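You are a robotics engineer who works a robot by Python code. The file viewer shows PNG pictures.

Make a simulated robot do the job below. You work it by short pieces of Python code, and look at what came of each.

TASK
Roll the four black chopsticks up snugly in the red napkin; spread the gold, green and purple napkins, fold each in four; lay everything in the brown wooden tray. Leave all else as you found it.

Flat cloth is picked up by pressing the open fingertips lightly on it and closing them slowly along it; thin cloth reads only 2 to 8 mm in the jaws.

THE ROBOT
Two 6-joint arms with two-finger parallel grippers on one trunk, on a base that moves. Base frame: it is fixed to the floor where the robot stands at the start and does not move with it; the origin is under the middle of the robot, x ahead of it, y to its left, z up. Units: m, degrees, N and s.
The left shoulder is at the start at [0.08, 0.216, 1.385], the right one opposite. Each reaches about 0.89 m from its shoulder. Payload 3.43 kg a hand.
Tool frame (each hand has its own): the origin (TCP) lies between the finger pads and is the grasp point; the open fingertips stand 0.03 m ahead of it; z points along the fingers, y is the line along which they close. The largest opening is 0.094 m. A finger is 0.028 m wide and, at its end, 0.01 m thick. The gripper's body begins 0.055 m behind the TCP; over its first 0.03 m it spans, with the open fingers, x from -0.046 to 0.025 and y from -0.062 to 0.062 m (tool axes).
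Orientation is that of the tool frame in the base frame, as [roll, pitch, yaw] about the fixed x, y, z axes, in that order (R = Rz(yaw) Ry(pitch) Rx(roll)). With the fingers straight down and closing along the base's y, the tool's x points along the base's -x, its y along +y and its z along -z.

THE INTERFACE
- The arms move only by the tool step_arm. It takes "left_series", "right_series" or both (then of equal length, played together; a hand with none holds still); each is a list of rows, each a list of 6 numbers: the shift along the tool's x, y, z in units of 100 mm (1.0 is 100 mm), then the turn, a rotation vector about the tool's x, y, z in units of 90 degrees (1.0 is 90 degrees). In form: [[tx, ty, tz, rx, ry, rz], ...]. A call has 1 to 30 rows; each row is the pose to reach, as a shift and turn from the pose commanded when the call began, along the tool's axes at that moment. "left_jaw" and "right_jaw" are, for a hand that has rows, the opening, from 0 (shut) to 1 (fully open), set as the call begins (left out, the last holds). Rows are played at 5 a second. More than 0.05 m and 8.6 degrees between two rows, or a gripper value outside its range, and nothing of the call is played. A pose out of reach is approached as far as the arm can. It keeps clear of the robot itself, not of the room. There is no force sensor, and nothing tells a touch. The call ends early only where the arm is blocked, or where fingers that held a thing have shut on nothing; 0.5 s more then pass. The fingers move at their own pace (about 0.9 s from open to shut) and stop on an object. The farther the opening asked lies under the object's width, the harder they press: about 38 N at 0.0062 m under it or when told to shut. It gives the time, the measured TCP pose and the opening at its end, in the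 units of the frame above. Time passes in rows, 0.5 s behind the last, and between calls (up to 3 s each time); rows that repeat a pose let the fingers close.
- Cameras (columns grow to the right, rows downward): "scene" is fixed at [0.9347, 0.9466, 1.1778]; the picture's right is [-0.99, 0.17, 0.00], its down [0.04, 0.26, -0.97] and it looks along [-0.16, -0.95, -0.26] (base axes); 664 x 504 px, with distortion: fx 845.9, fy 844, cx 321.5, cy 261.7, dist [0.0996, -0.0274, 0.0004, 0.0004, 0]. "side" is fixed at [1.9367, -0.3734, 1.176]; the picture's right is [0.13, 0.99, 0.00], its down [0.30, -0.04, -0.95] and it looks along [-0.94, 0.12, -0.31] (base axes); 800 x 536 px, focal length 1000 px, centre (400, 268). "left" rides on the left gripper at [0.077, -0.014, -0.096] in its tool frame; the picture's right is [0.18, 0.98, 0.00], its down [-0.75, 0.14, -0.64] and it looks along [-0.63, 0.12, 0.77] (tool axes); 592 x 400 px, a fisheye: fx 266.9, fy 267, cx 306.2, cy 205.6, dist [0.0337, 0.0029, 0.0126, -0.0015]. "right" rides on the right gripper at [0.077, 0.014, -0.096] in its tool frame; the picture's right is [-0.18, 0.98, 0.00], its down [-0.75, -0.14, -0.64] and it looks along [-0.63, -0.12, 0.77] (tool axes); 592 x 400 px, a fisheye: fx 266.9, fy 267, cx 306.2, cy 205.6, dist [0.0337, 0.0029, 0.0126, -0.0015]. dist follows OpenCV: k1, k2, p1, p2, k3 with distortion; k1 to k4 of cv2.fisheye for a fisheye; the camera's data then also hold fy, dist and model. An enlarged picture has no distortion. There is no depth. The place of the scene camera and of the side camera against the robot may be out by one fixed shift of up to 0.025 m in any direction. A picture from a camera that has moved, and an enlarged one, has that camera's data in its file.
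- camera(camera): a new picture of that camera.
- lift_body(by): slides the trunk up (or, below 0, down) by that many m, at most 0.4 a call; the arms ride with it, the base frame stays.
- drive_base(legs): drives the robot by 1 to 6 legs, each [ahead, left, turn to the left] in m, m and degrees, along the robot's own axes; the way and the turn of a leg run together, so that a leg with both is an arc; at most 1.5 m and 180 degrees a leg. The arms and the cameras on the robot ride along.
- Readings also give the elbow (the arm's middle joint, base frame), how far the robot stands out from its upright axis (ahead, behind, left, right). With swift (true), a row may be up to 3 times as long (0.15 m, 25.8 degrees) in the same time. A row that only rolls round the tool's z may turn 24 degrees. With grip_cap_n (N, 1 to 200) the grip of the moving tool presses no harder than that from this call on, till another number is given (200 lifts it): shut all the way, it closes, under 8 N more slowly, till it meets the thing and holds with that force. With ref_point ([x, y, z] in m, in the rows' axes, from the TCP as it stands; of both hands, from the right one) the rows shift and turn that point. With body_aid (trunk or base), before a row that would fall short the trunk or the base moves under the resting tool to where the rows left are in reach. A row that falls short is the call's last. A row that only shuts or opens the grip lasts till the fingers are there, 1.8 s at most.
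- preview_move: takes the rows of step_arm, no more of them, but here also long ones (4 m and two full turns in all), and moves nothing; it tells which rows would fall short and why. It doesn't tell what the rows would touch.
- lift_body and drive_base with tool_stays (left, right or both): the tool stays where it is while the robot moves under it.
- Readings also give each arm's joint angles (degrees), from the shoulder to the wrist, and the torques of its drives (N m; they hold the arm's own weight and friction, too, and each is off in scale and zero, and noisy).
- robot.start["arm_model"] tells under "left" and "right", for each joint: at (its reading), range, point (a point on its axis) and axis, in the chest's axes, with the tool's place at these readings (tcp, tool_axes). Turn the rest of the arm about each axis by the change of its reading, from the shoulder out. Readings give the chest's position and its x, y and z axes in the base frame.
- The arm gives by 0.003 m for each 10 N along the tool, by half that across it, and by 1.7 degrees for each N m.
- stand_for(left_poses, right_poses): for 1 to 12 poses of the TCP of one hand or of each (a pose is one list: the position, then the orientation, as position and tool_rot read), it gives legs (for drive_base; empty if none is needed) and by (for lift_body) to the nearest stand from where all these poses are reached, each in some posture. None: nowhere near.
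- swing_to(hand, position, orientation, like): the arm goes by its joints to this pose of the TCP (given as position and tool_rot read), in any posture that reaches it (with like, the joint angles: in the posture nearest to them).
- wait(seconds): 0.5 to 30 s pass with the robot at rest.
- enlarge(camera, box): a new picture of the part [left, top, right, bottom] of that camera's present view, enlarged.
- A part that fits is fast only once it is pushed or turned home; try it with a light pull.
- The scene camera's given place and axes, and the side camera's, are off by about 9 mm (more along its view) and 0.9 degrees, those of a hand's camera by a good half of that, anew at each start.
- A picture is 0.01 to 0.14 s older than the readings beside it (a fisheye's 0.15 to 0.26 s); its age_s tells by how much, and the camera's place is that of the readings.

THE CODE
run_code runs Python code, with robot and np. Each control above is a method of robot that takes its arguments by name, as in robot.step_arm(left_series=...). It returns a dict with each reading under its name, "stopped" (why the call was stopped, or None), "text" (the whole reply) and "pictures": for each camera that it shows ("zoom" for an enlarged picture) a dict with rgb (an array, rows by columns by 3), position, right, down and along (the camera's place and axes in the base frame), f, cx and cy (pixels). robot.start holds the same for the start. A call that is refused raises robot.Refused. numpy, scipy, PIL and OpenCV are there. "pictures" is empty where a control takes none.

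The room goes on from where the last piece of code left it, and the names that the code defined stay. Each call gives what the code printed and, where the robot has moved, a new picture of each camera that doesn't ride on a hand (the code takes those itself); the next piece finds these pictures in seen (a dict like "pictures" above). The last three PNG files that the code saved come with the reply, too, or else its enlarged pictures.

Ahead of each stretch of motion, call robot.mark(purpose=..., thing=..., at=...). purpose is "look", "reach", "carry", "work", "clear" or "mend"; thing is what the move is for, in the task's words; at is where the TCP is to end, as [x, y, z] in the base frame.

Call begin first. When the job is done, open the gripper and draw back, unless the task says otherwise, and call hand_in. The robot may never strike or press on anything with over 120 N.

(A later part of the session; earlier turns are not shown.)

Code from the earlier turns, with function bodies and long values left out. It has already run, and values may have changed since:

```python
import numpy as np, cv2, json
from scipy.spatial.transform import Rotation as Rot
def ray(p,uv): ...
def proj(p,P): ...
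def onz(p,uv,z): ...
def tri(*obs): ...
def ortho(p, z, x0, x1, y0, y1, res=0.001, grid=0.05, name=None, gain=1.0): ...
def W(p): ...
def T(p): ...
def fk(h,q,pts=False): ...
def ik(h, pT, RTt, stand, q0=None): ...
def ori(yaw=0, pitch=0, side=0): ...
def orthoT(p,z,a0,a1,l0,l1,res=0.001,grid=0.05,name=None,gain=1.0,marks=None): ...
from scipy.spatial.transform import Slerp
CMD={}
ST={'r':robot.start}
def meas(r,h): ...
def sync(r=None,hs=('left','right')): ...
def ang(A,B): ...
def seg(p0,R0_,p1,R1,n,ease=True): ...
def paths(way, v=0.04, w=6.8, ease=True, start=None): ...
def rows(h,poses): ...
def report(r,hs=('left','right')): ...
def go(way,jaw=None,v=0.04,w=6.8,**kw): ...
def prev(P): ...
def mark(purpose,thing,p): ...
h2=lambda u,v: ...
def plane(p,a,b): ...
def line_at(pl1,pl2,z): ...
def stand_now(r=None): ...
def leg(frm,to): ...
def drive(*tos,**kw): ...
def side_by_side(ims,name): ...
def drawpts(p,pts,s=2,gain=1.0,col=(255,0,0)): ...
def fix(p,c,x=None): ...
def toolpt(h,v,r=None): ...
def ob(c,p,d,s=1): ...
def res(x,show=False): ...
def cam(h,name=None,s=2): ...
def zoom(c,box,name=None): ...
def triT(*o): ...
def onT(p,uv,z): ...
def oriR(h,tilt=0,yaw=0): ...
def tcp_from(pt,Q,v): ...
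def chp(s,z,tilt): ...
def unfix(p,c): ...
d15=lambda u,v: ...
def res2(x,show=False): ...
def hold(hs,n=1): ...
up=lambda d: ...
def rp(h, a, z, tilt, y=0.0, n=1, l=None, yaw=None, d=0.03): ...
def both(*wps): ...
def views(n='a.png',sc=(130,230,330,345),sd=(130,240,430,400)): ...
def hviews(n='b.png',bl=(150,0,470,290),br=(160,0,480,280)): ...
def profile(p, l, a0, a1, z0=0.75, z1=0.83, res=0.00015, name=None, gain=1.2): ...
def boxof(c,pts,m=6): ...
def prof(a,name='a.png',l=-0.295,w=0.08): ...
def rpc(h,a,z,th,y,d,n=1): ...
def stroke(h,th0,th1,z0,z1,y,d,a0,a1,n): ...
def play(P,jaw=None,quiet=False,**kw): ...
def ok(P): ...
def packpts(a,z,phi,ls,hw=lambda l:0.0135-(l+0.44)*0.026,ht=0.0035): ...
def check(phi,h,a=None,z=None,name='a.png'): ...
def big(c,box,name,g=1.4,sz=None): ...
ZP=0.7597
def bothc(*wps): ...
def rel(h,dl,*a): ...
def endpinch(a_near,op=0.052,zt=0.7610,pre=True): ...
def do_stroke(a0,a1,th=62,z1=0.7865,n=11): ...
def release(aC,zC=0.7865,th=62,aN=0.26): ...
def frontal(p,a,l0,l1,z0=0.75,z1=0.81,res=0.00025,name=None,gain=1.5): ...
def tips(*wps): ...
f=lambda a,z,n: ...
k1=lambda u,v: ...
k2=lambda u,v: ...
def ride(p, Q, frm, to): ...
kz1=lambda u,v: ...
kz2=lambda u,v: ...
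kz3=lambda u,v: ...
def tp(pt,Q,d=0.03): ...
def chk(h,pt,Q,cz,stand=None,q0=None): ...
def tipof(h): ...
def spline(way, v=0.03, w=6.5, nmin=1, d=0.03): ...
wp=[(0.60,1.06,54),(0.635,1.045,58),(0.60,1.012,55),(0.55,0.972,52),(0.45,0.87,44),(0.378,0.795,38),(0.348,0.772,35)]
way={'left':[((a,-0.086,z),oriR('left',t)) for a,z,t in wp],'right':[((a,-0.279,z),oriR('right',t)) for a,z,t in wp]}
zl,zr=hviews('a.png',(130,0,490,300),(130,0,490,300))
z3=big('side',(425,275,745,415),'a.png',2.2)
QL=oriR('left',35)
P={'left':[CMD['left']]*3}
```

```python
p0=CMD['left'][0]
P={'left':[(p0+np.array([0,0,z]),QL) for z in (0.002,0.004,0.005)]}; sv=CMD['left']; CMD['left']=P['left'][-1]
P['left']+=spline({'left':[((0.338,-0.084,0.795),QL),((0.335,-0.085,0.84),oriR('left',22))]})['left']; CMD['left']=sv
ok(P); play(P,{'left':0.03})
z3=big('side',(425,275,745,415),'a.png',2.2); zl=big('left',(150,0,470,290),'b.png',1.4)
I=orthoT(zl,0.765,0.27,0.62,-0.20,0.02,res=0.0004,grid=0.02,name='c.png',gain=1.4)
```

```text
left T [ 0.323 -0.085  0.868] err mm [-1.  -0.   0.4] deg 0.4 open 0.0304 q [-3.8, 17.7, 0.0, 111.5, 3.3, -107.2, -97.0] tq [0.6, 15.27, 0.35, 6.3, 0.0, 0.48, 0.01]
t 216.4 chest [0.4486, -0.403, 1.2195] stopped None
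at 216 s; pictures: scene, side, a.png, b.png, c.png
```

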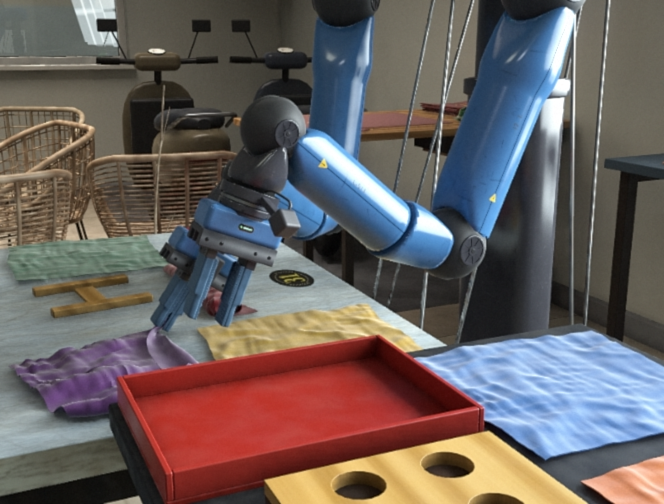

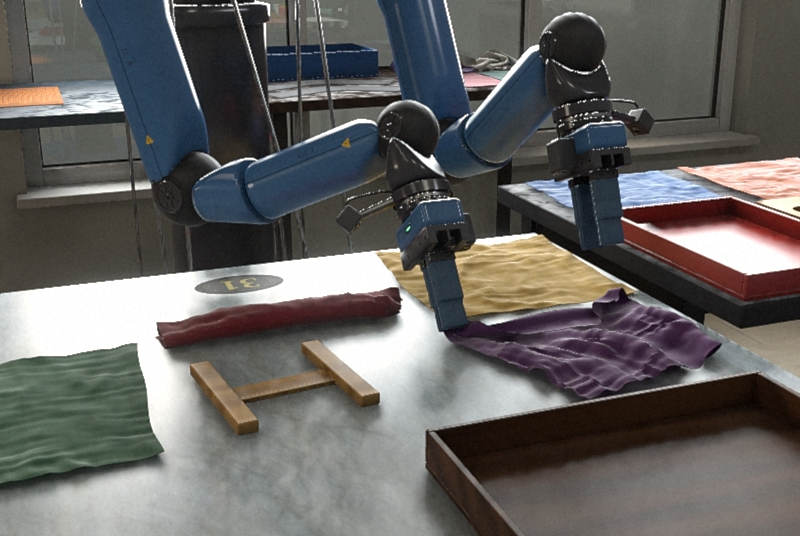

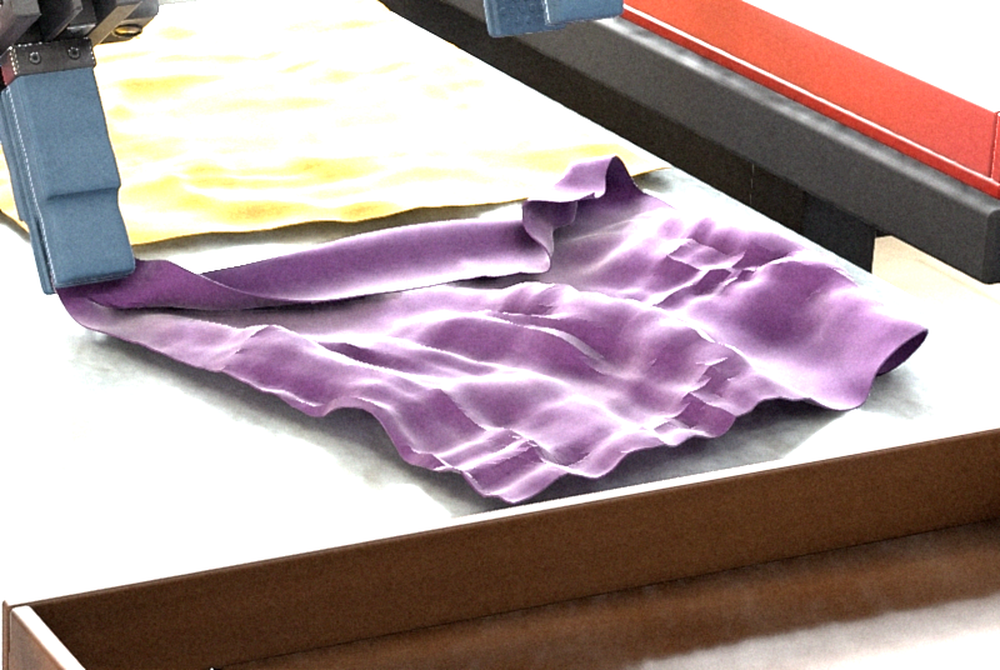

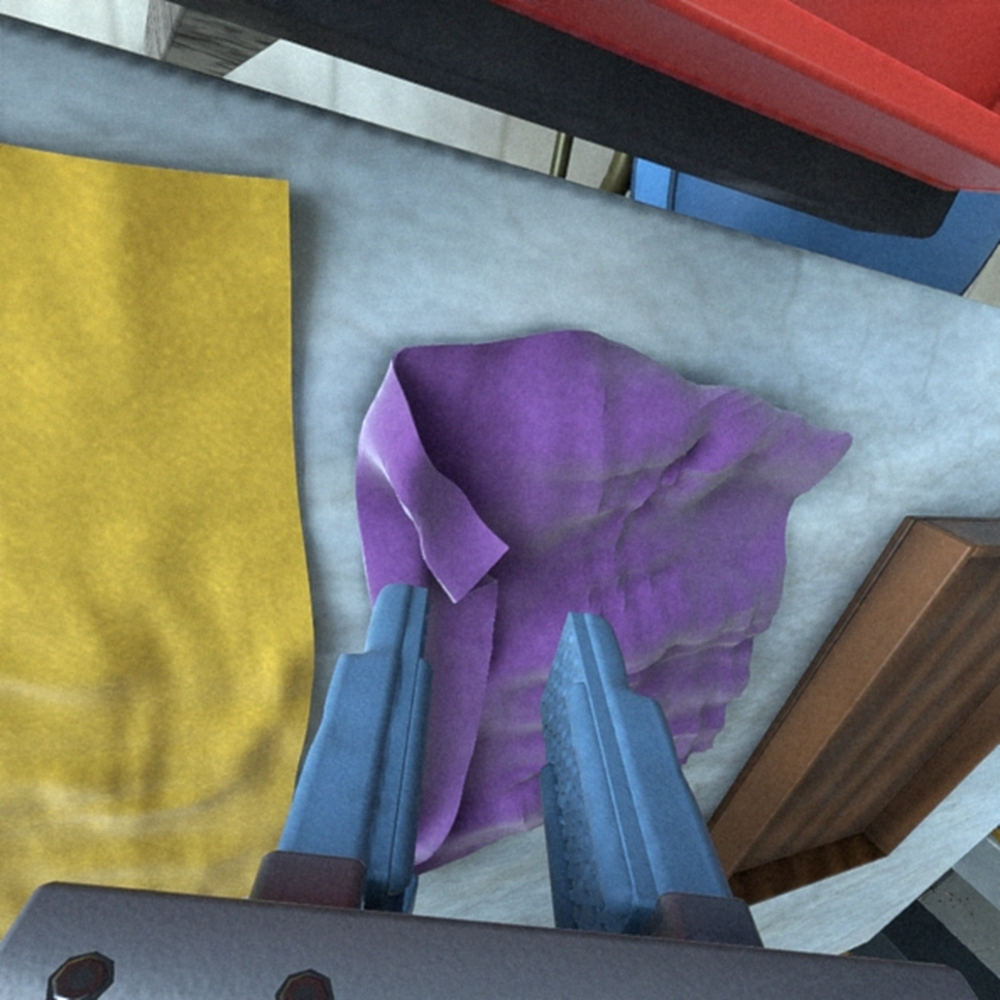

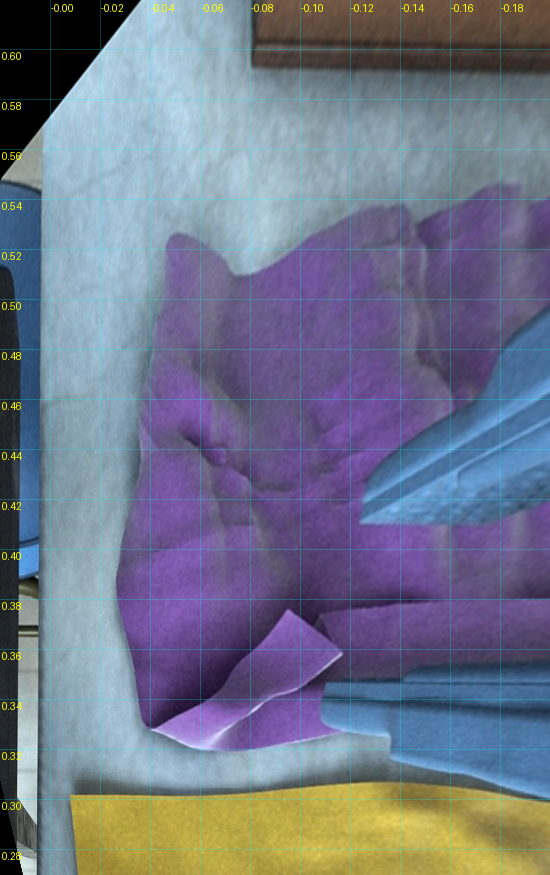

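```python
mark('clear','purple napkin',(0.31,-0.265,0.86))
QR=oriR('right',35); p0=CMD['right'][0]
def chain(first,way,**k):
    sv=dict(CMD)
    for h in first: CMD[h]=first[h][-1]
    try: S=spline(way,**k)
    finally: CMD.update(sv)
    return {h:list(first[h])+S[h] for h in first}
P=chain({'right':[(p0+np.array([0,0,z]),QR) for z in (0.002,0.004,0.005)]},{'right':[((0.338,-0.279,0.795),QR),((0.31,-0.268,0.83),oriR('right',22))]})
ok(P); play(P,{'right':0.03})
mark('reach','gold napkin',(0.275,-0.024,0.79))
r=robot.lift_body(by=0.15,tool_stays='both'); ST['r']=r; sync(r); print(r['stopped'],stand_now())
P=spline({'left':[((0.274,-0.026,0.805),oriR('left',0))],'right':[((0.274,-0.252,0.805),oriR('right',0))]})
ok(P); play(P,{'left':0.038,'right':0.038})
zl,zr=hviews('a.png')
I1=orthoT(zl,0.7612,0.20,0.36,-0.08,0.04,res=0.00025,grid=0.01); I2=orthoT(zr,0.7612,0.20,0.36,-0.32,-0.20,res=0.00025,grid=0.01)
side_by_side([np.array(I1),np.array(I2)],'b.png')
```

```text
right T [ 0.298 -0.267  0.857] err mm [-0.5  1.  -0.8] deg 0.4 open 0.0296 q [-33.3, 17.6, 0.0, 109.4, -16.6, -110.0, -52.8] tq [0.56, 14.57, 0.11, 6.27, -0.38, 0.51, 0.03]
t 218.3 chest [0.4484, -0.4029, 1.2195] stopped None
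None (np.float64(-0.19628718778062604), np.float64(-0.37430086817047764), 12.200000000000001, 1.3688)
left T [ 0.274 -0.026  0.836] err mm [-0.   0.2  1.4] deg 0.5 open 0.0384 q [3.3, 16.2, 0.0, 82.4, 0.4, -98.7, -105.1] tq [0.82, 15.52, 0.51, 6.53, -0.05, 0.05, 0.01]
right T [ 0.273 -0.252  0.836] err mm [-0.8  0.5  0.6] deg 0.5 open 0.0376 q [-29.9, 18.7, 0.0, 78.6, 0.4, -97.5, -47.7] tq [0.41, 15.29, 0.2, 7.57, -0.07, -0.07, 0.0]
t 222.5 chest [0.4484, -0.4028, 1.3687] stopped None
at 222 s; pictures: scene, side, a.png, b.png
```

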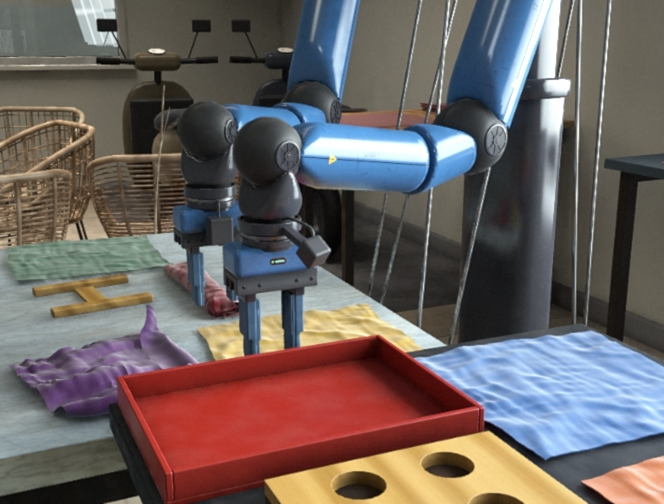

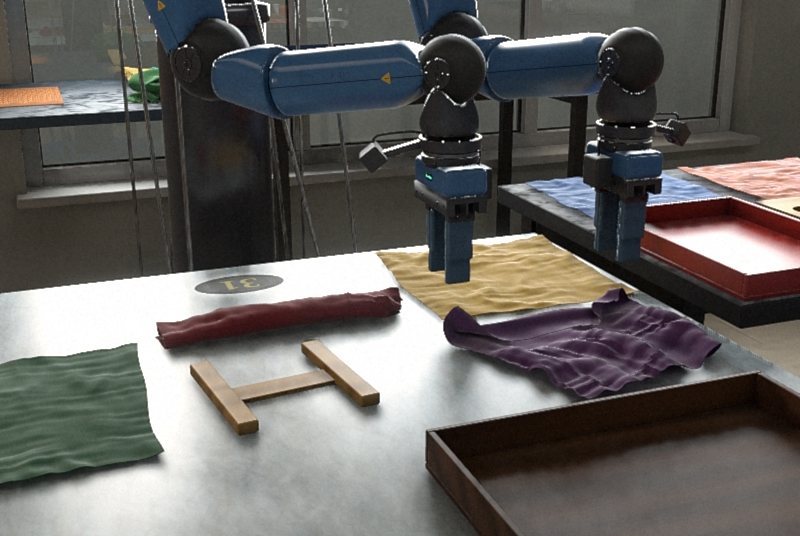

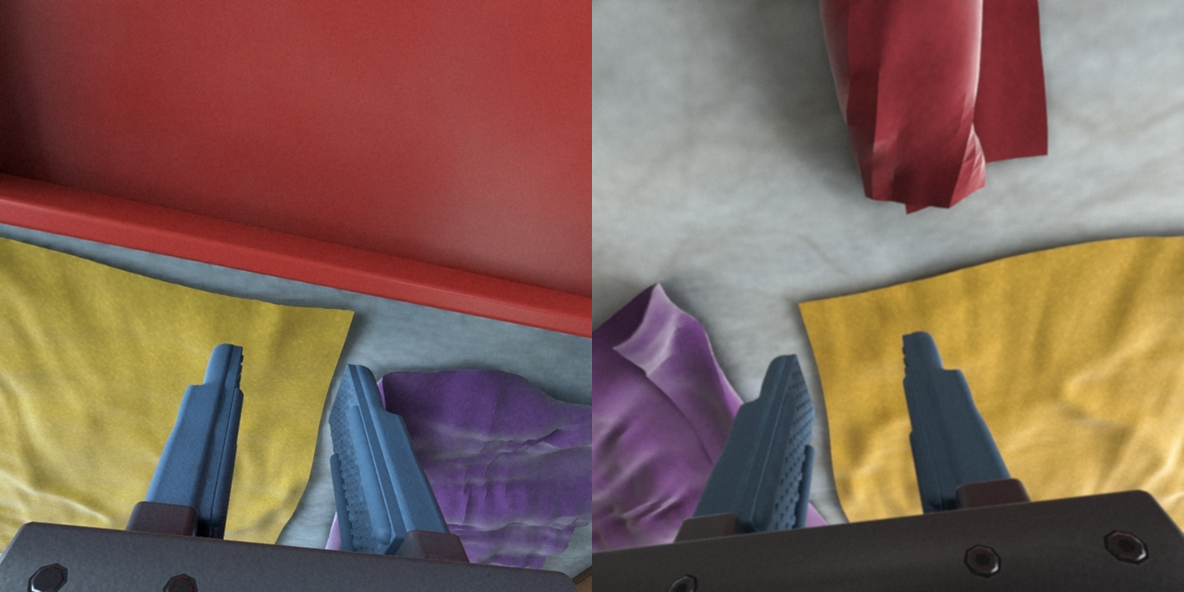

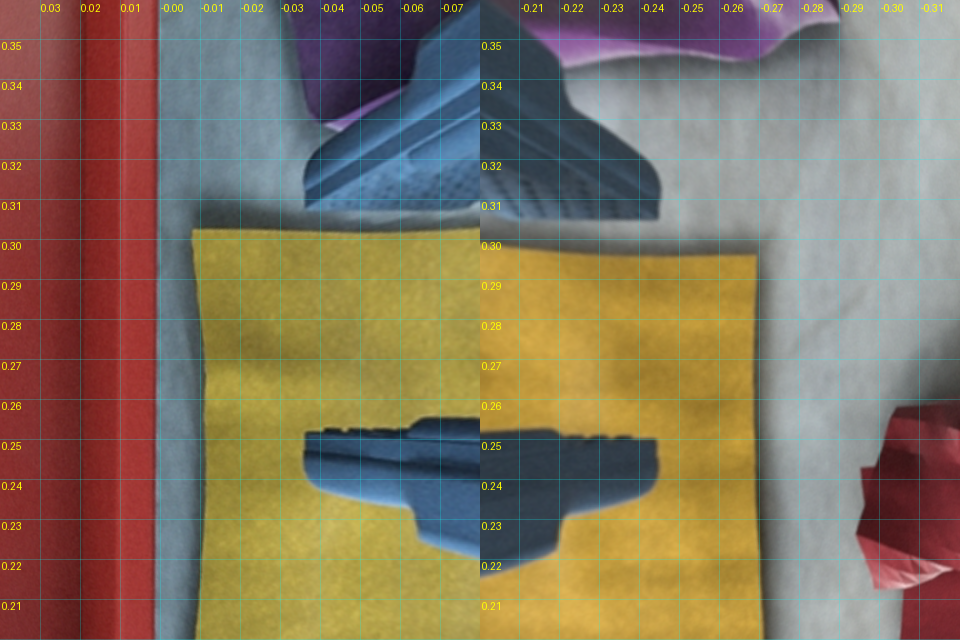

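```python
def edgepinch(sp,thing,op=0.038,zp=None,still=1.0):
    # sp: {hand:(outer inner-face point (a,l), unit direction from the outer to the inner finger, Q)}
    zp=zp or ZP; way={}; way2={}
    for h,(e,u,Q) in sp.items():
        e=np.array(e,float); u=np.array(u,float); c=e+u*op/2; c2=c+u*(op/2-0.001)*still
        way[h]=[(tp((*c,zp+0.012),Q),Q,3),(tp((*c,zp),Q),Q,2)]
        way2[h]=[(tp((*c,zp),Q),Q,1),(tp((*c2,zp),Q),Q,int(round((op-0.003)/0.003))),(tp((*c2,zp),Q),Q,2)]
    h0=next(iter(sp))
    mark('reach',thing,way[h0][-1][0]); P=paths(way); ok(P); play(P,{h:op for h in sp})
    mark('work',thing,way2[h0][-1][0]); return play(paths(way2),{h:0 for h in sp},grip_cap_n=7.5)
r=edgepinch({'left':((0.299,-0.023),(-1,0),oriR('left',0)),'right':((0.293,-0.254),(-1,0),oriR('right',0))},'gold napkin')
zl,zr=hviews('a.png',(200,60,420,280),(200,60,420,280)); views('c.png',(170,270,400,380),(370,200,680,350))
```

```text
left T [ 0.28  -0.023  0.791] err mm [-0.4 -0.4  1.8] deg 0.4 open 0.0384 q [3.4, 17.6, 0.0, 72.3, 0.3, -89.9, -105.3] tq [0.63, 13.83, 0.33, 6.18, 0.0, -0.07, 0.01]
right T [ 0.273 -0.254  0.791] err mm [-0.9  0.1  1.3] deg 0.4 open 0.0376 q [-29.8, 18.8, 0.0, 70.3, 0.2, -89.3, -47.8] tq [0.06, 15.0, 0.07, 6.55, -0.13, 0.11, 0.05]
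t 224.0 chest [0.4482, -0.4032, 1.3688] stopped None
left T [ 0.261 -0.023  0.792] err mm [-0.7 -0.4  1.9] deg 0.4 open 0.0024 q [4.0, 14.4, 0.0, 76.8, 0.3, -91.4, -105.9] tq [1.08, 13.6, 0.33, 6.8, -0.04, -0.07, -0.02]
right T [ 0.255 -0.254  0.791] err mm [-0.9  0.1  1.2] deg 0.4 open 0.002 q [-31.3, 16.4, 0.0, 73.9, 0.2, -90.4, -46.3] tq [0.37, 13.65, 0.11, 6.57, -0.12, -0.1, 0.05]
t 229.7 chest [0.4484, -0.403, 1.3687] stopped None
at 230 s; pictures: scene, side, a.png, c.png
```

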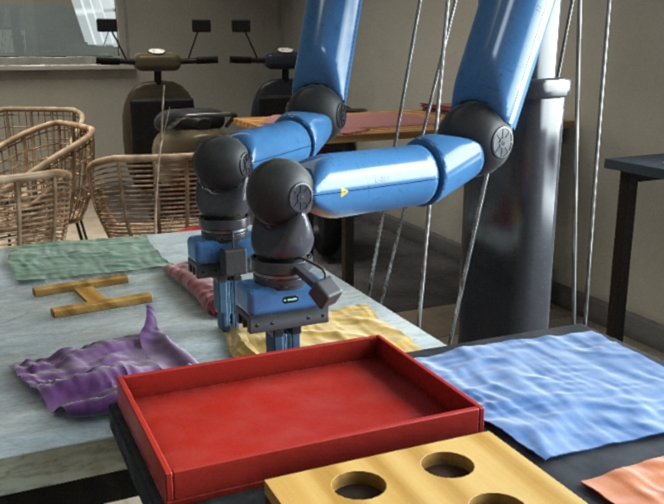

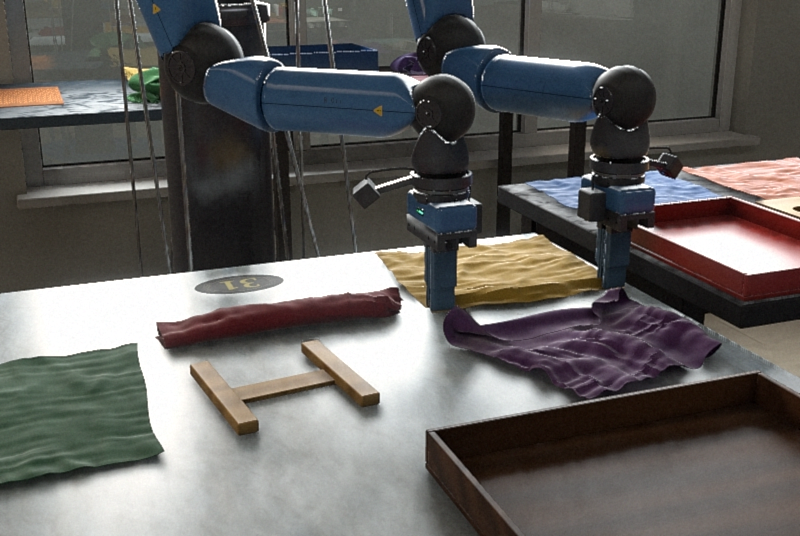

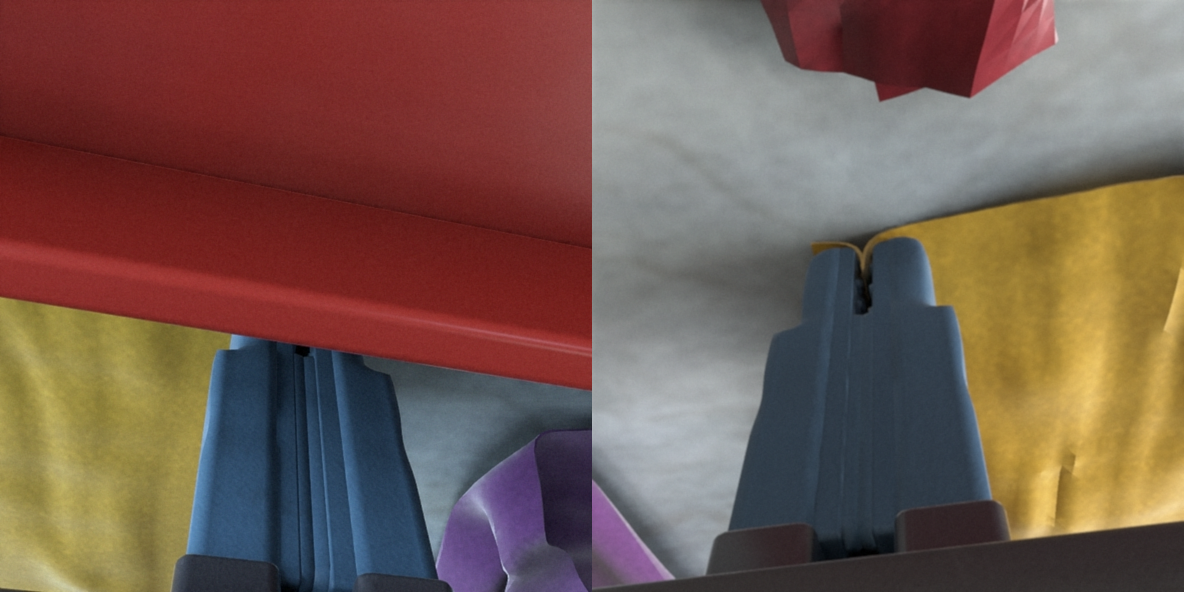

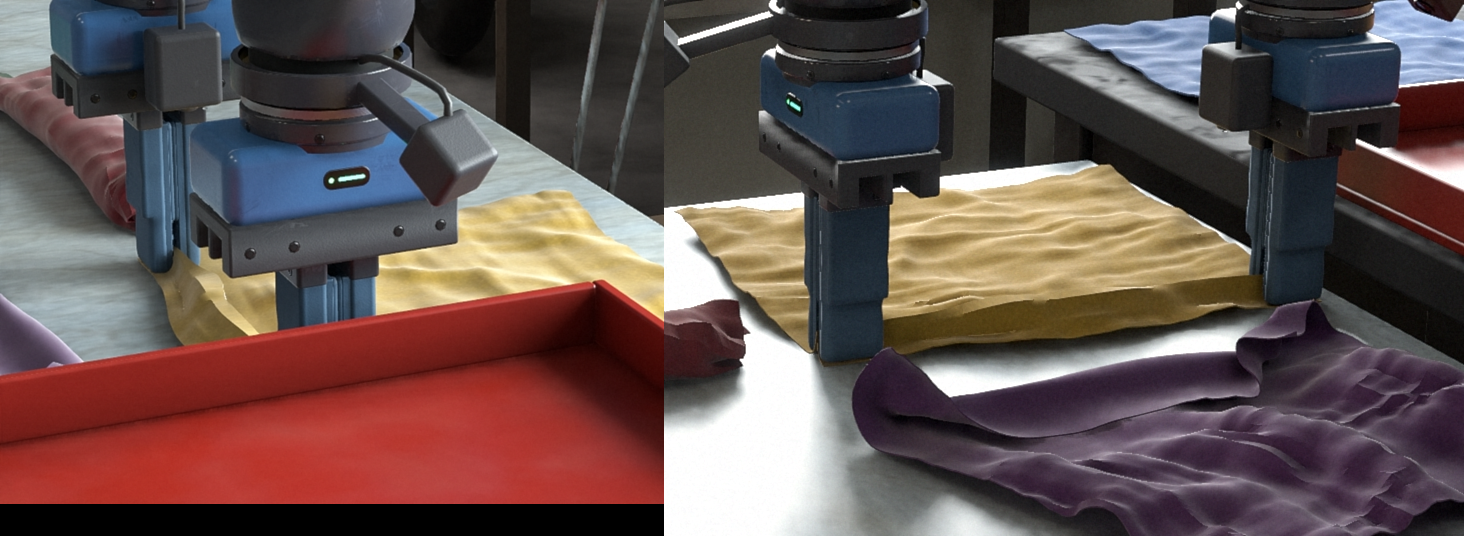

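```python
def arc(ends,H=0.065,zend=0.772,K=8,Qend=None,lead=0.0):
    way={}
    for h,e in ends.items():
        p=tipof(h); e=np.array([*e,zend]); Q0=CMD[h][1]; Q1=(Qend or {}).get(h,Q0); sl=Slerp([0,1],Rot.from_matrix([Q0,Q1])); way[h]=[]
        for k in range(1,K+1):
            t=np.pi*k/K; s=0.75*(1-np.cos(t))/2+0.25*k/K
            x=p+(e-p)*s; x[2]+=H*np.sin(t); way[h].append((x,sl([s]).as_matrix()[0]))
    return way
mark('work','gold napkin',(0.078,-0.02,0.80))
P=spline(arc({'left':(0.082,-0.020),'right':(0.080,-0.247)},zend=0.776),v=0.018); print(len(P['left']))
ok(P); play(P,{'left':0,'right':0},grip_cap_n=15)
zl,zr=hviews('a.png',(130,0,490,300),(130,0,490,300)); views('c.png',(230,260,460,380),(350,180,650,330))
I1=orthoT(zl,0.7612,0.0,0.20,-0.10,0.04,res=0.0003,grid=0.01); I2=orthoT(zr,0.7612,0.0,0.20,-0.32,-0.18,res=0.0003,grid=0.01)
side_by_side([np.array(I1),np.array(I2)],'b.png')
```

```text
17
left T [ 0.082 -0.021  0.808] err mm [-0.5 -0.7  1.9] deg 0.4 open 0.0024 q [14.9, -12.4, 0.0, 110.2, 0.3, -98.0, -116.7] tq [0.15, 5.19, 0.24, 6.98, -0.05, -0.09, 0.04]
right T [ 0.08  -0.246  0.808] err mm [-0.2  1.2  1.8] deg 0.4 open 0.002 q [-52.1, 0.0, 0.0, 97.8, 0.2, -97.8, -25.5] tq [0.18, 8.12, 0.06, 7.44, -0.12, -0.06, 0.08]
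t 233.7 chest [0.4484, -0.4029, 1.3687] stopped None
at 234 s; pictures: scene, side, a.png, c.png, b.png
```

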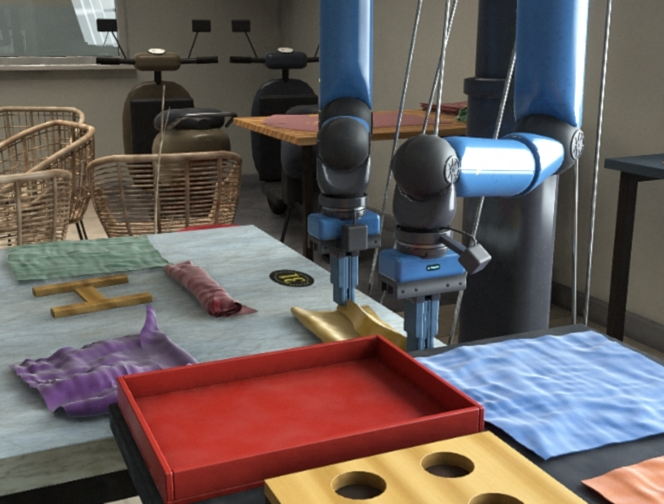

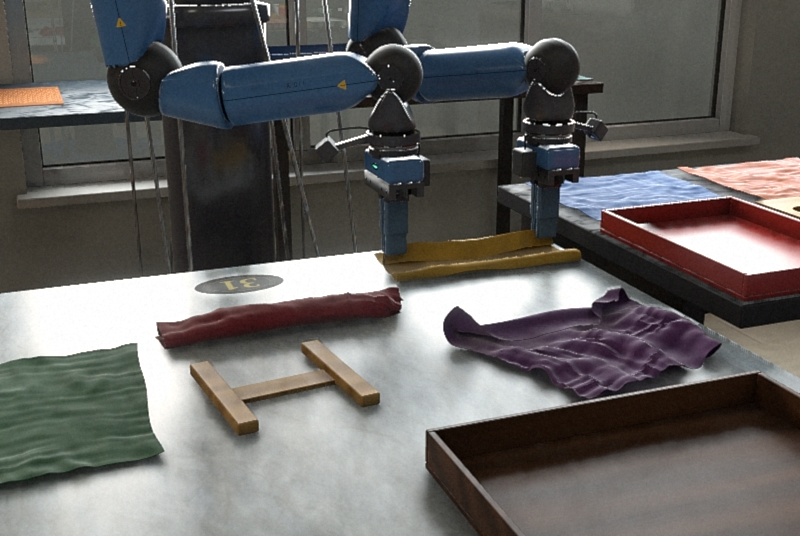

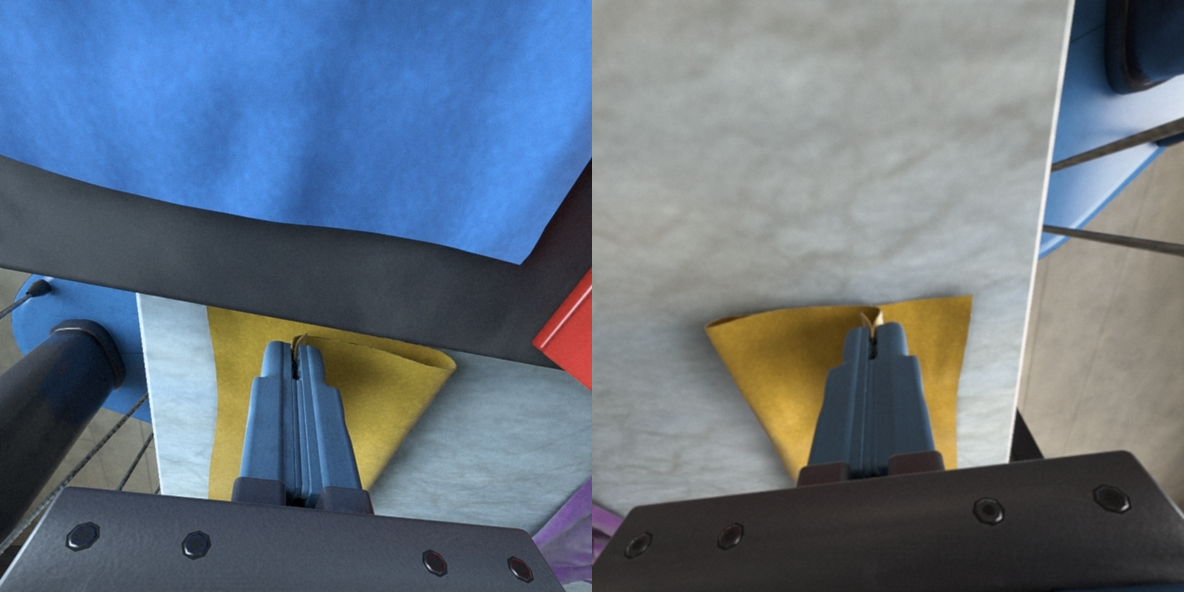

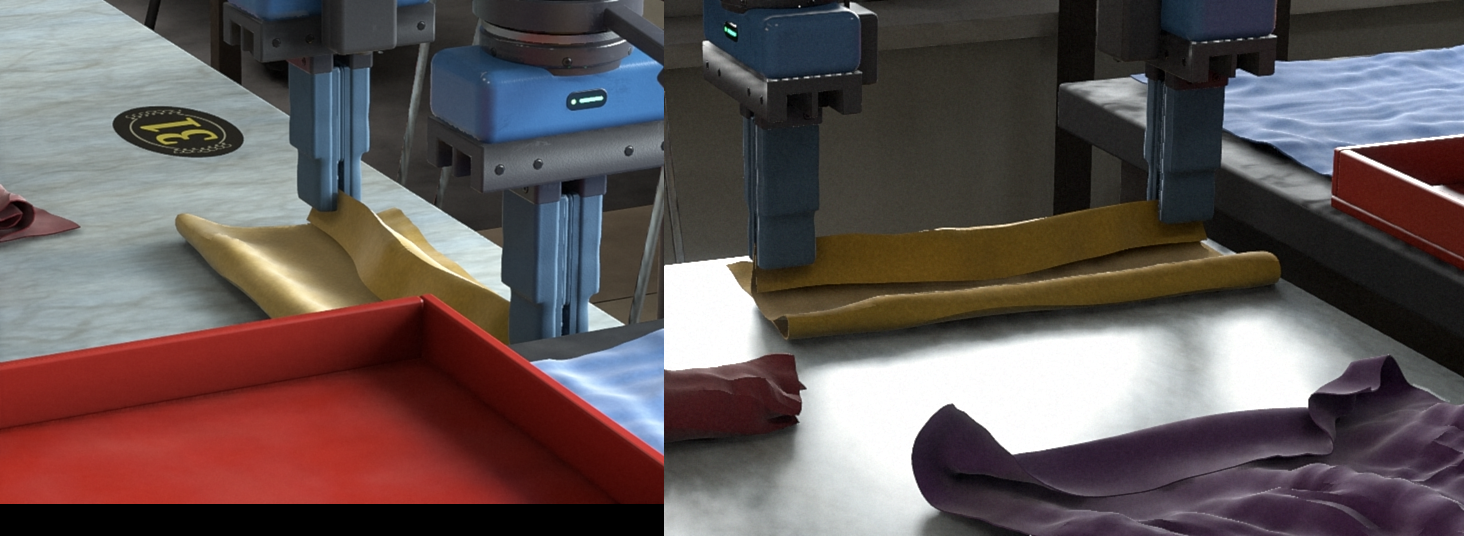

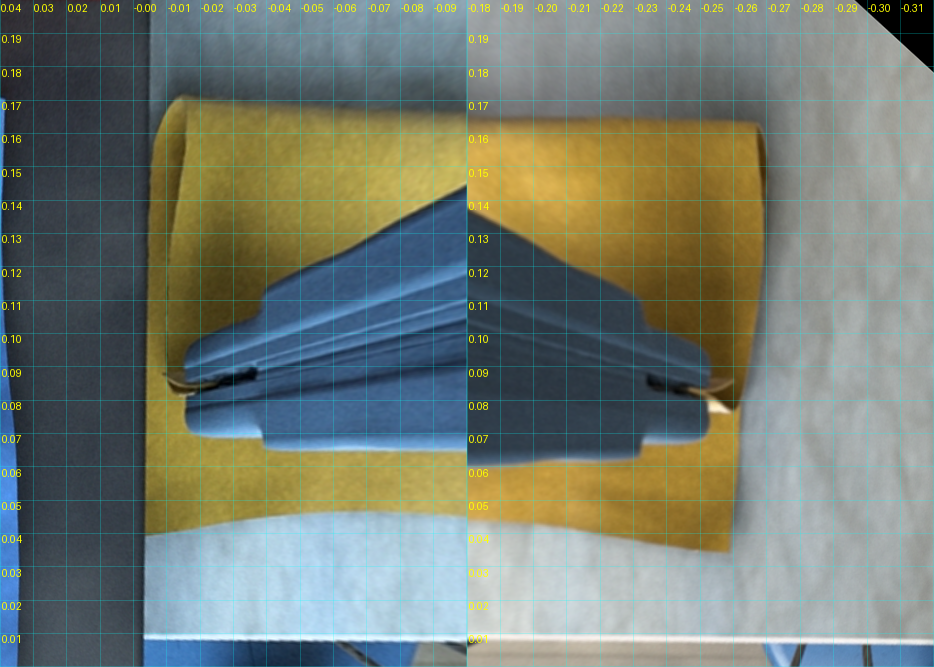

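```python
VL=oriR('left',0); VR=oriR('right',0)
P=spline({'left':[((0.077,-0.020,0.768),VL)],'right':[((0.074,-0.247,0.768),VR)]},nmin=2); play(P,quiet=True)
mark('clear','gold napkin',(0.09,-0.025,0.83))
P=chain(hold(('left','right'),3),{'left':[((0.078,-0.021,0.785),VL),((0.088,-0.03,0.803),VL)],'right':[((0.075,-0.246,0.785),VR),((0.085,-0.238,0.803),VR)]},v=0.015)
ok(P); play(P,{'left':0.022,'right':0.022})
zl,zr=hviews('a.png',(130,0,490,300),(130,0,490,300)); views('c.png',(250,280,420,370),(360,210,620,310))
I1=orthoT(zl,0.7612,0.0,0.20,-0.10,0.04,res=0.0003,grid=0.01); I2=orthoT(zr,0.7612,0.0,0.20,-0.32,-0.18,res=0.0003,grid=0.01)
side_by_side([np.array(I1),np.array(I2)],'b.png')
```

```text
left T [ 0.087 -0.031  0.834] err mm [-0.6 -0.9  1.4] deg 0.4 open 0.022 q [12.4, -12.1, 0.0, 114.6, 0.3, -102.7, -114.3] tq [1.11, 5.36, 0.25, 6.36, 0.05, 0.1, -0.04]
right T [ 0.085 -0.237  0.835] err mm [-0.3  1.2  1.8] deg 0.3 open 0.022 q [-52.0, 1.9, 0.0, 100.5, 0.2, -102.4, -25.6] tq [-0.28, 8.99, 0.04, 7.17, -0.13, 0.14, 0.11]
t 241.4 chest [0.4483, -0.403, 1.3687] stopped None
at 241 s; pictures: scene, side, a.png, c.png, b.png
```

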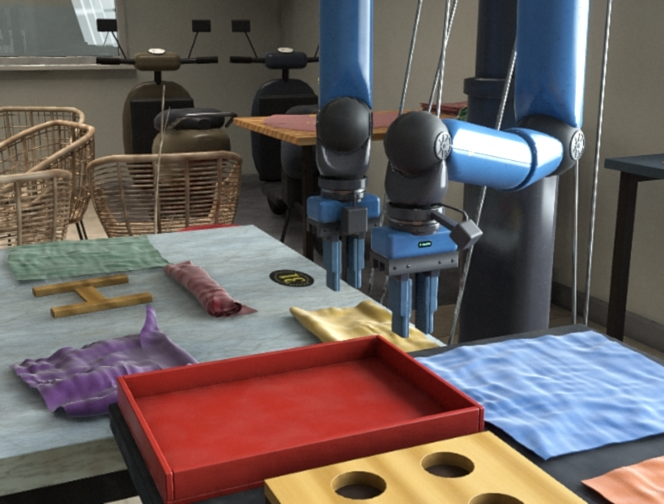

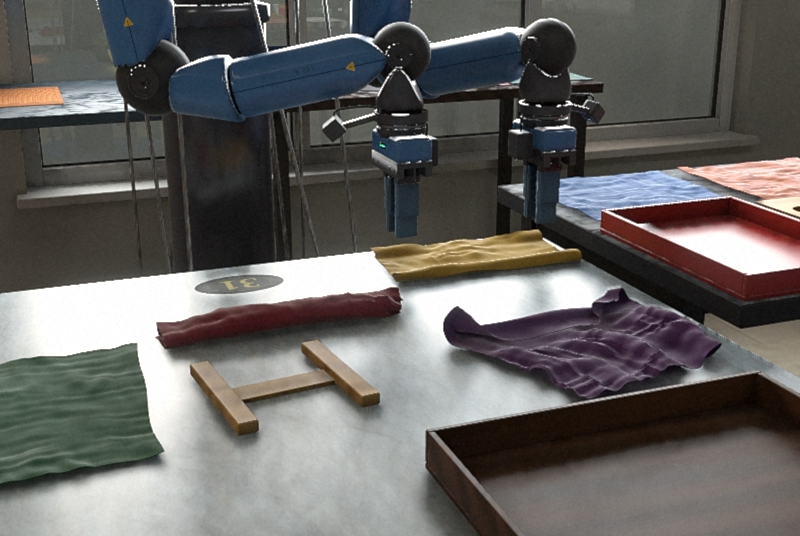

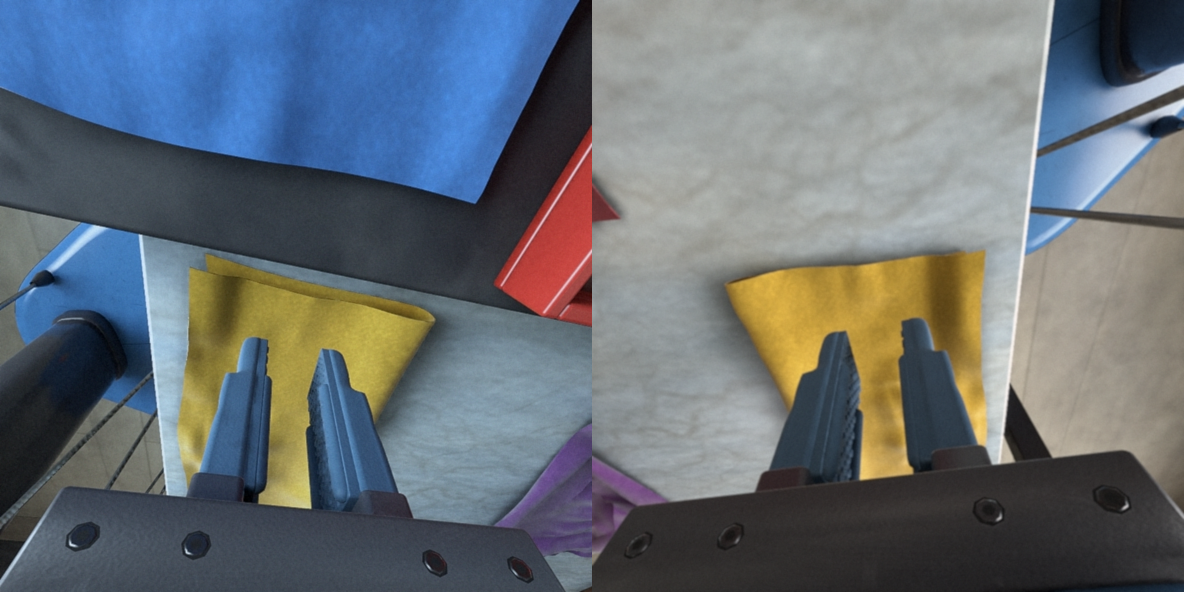

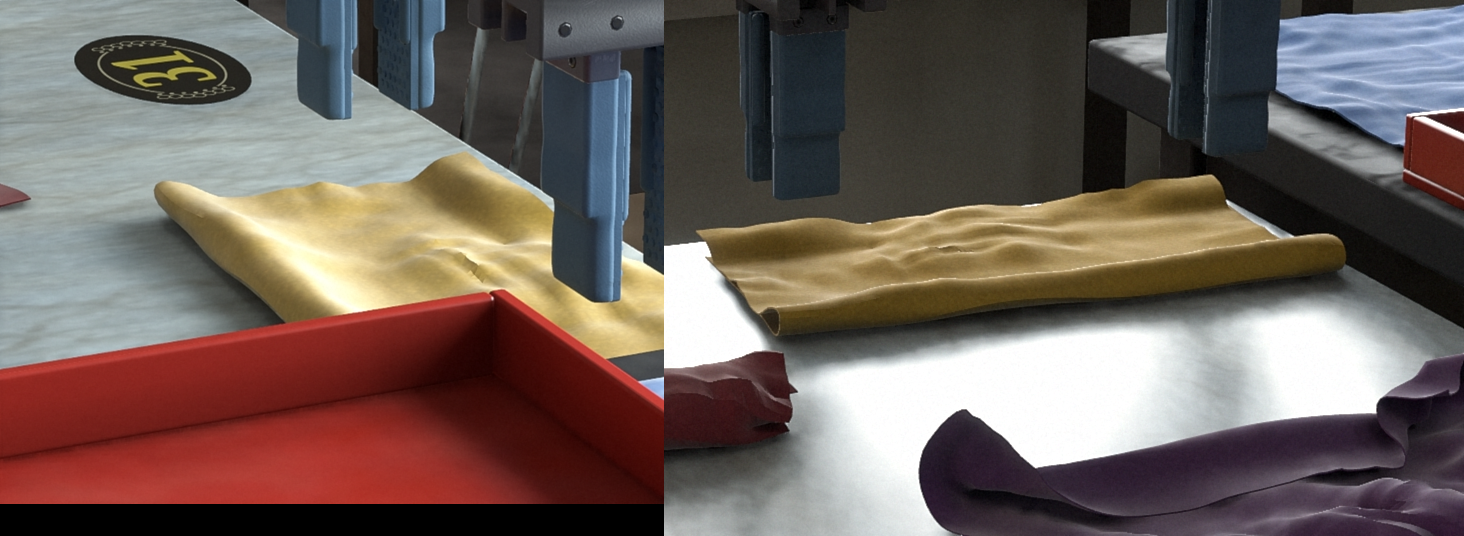

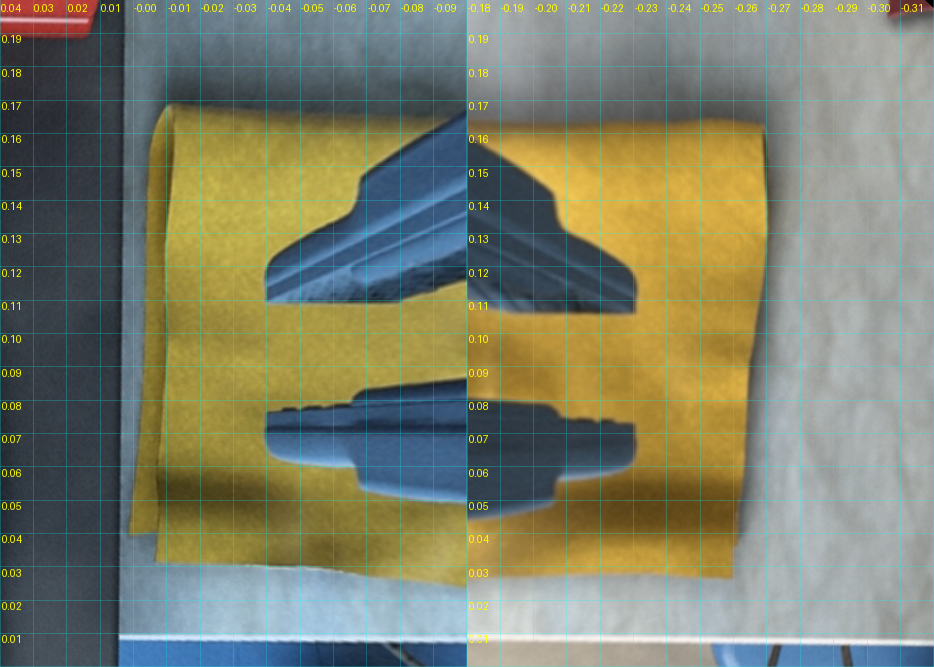

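```python
def pinchposes(pin,u,Q,op,n=None,end=0.005):
    # pin: the inner finger's tip (inner edge), kept still; u: from the outer to the inner finger (3D, along the closing axis)
    y=Q[:,1]*np.sign(Q[:,1]@np.array([*u,0.0])); f=lambda o:(tp(np.asarray(pin)-y*o/2,Q),Q)
    n=n or int(round((op-end)/0.003))
    return f(op),[f(op)]+[f(op+(end-op)*i/n) for i in range(1,n+1)]+[f(end)]*2
Q2=ori(-3,0,5); op=0.042
start,close=pinchposes((0.103,-0.224,0.7615),(0,1),Q2,op)
pt=start[0]+Q2[:,2]*0.03
mark('reach','gold napkin',start[0])
P=spline({'right':[(pt+[0,0,0.025],Q2),(pt+[0,0,0.008],Q2),(pt,Q2)],'left':[((0.26,-0.07,0.85),VL),((0.29,-0.075,0.85),VL),((0.30,-0.075,0.85),VL)]})
print(len(P['left'])); ok(P); play(P,{'right':op,'left':0.04})
big('right',(200,60,420,280),'a.png',1.2)
```

```text
20
right T [ 0.102 -0.246  0.793] err mm [-0.3  1.5  3. ] deg 0.4 open 0.042 q [-47.7, -0.8, 0.0, 95.8, 2.4, -90.9, 63.3] tq [-0.05, 6.35, 0.04, 5.48, 0.02, 0.11, 0.04]
left T [ 0.3   -0.075  0.881] err mm [-0.2 -0.5  1.4] deg 0.4 open 0.04 q [-3.4, 19.4, 0.0, 85.7, 0.3, -105.3, -98.4] tq [1.12, 15.71, 0.33, 7.01, 0.0, 0.06, -0.06]
t 245.8 chest [0.4481, -0.4032, 1.3688] stopped None
at 246 s; pictures: scene, side, a.png
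```

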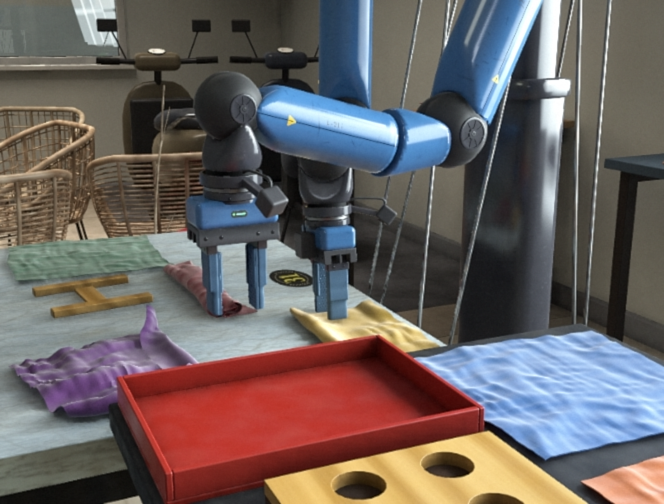

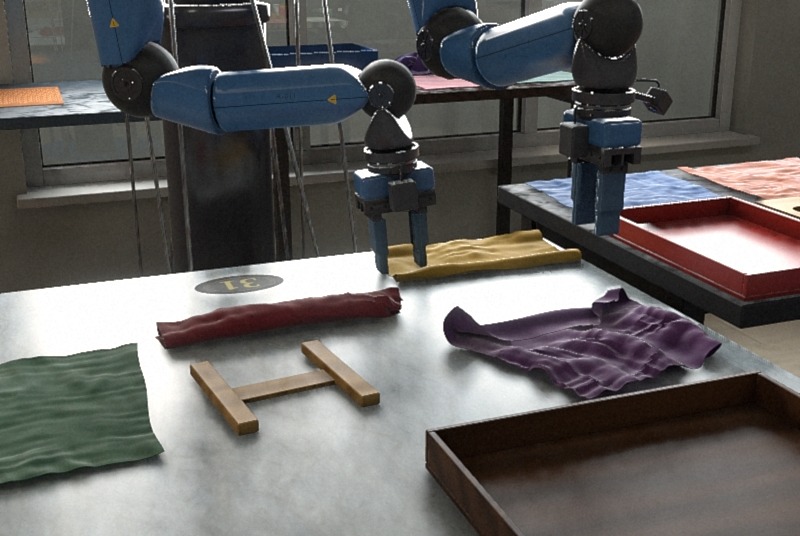

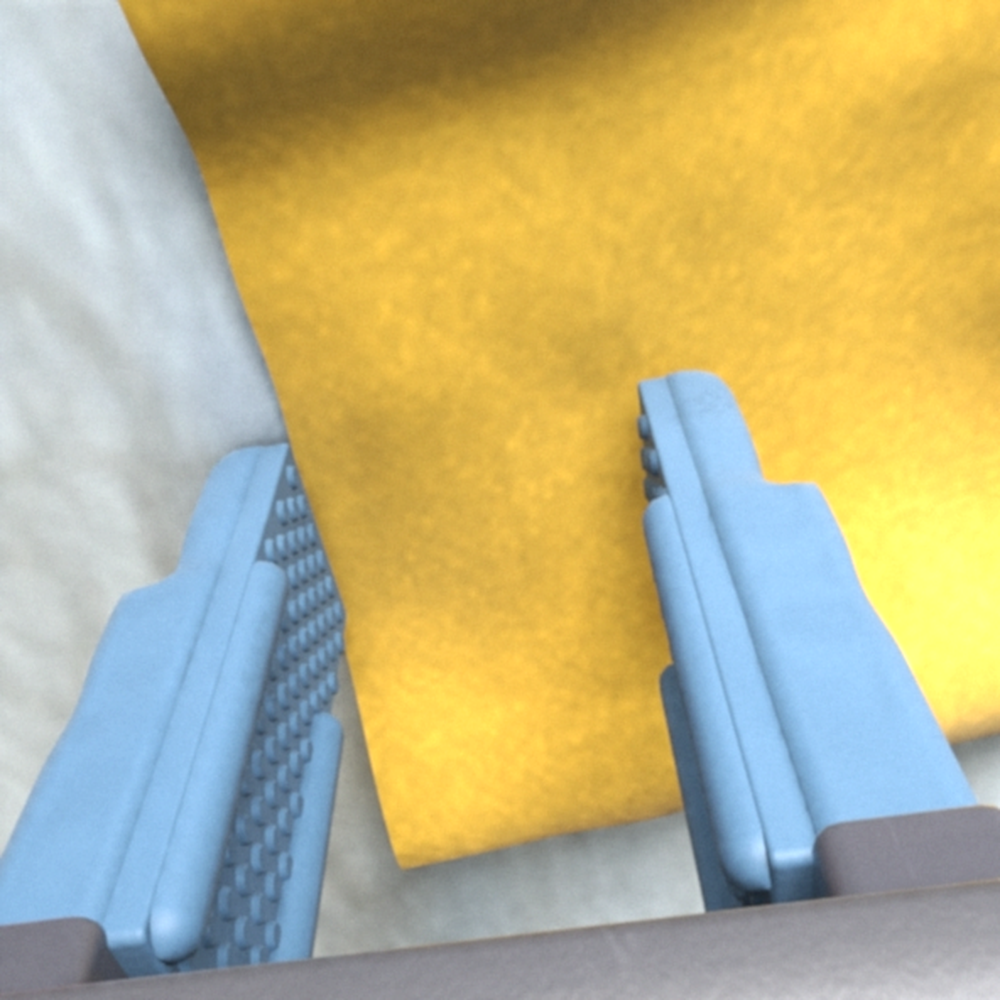

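```python
mark('work','gold napkin',close[-1][0])
play({'right':close},{'right':0},grip_cap_n=7.5)
big('right',(200,20,420,240),'a.png',1.1); views('c.png',(270,285,400,350),(360,230,480,295))
```

```text
right T [ 0.103 -0.228  0.793] err mm [-0.2  1.2  2.1] deg 0.3 open 0.0 q [-48.9, 1.8, 0.0, 93.0, 2.6, -90.7, 64.3] tq [0.35, 8.93, 0.01, 7.48, -0.03, 0.17, 0.05]
t 251.7 chest [0.4485, -0.4029, 1.3687] stopped None
at 252 s; pictures: scene, side, a.png, c.png
```

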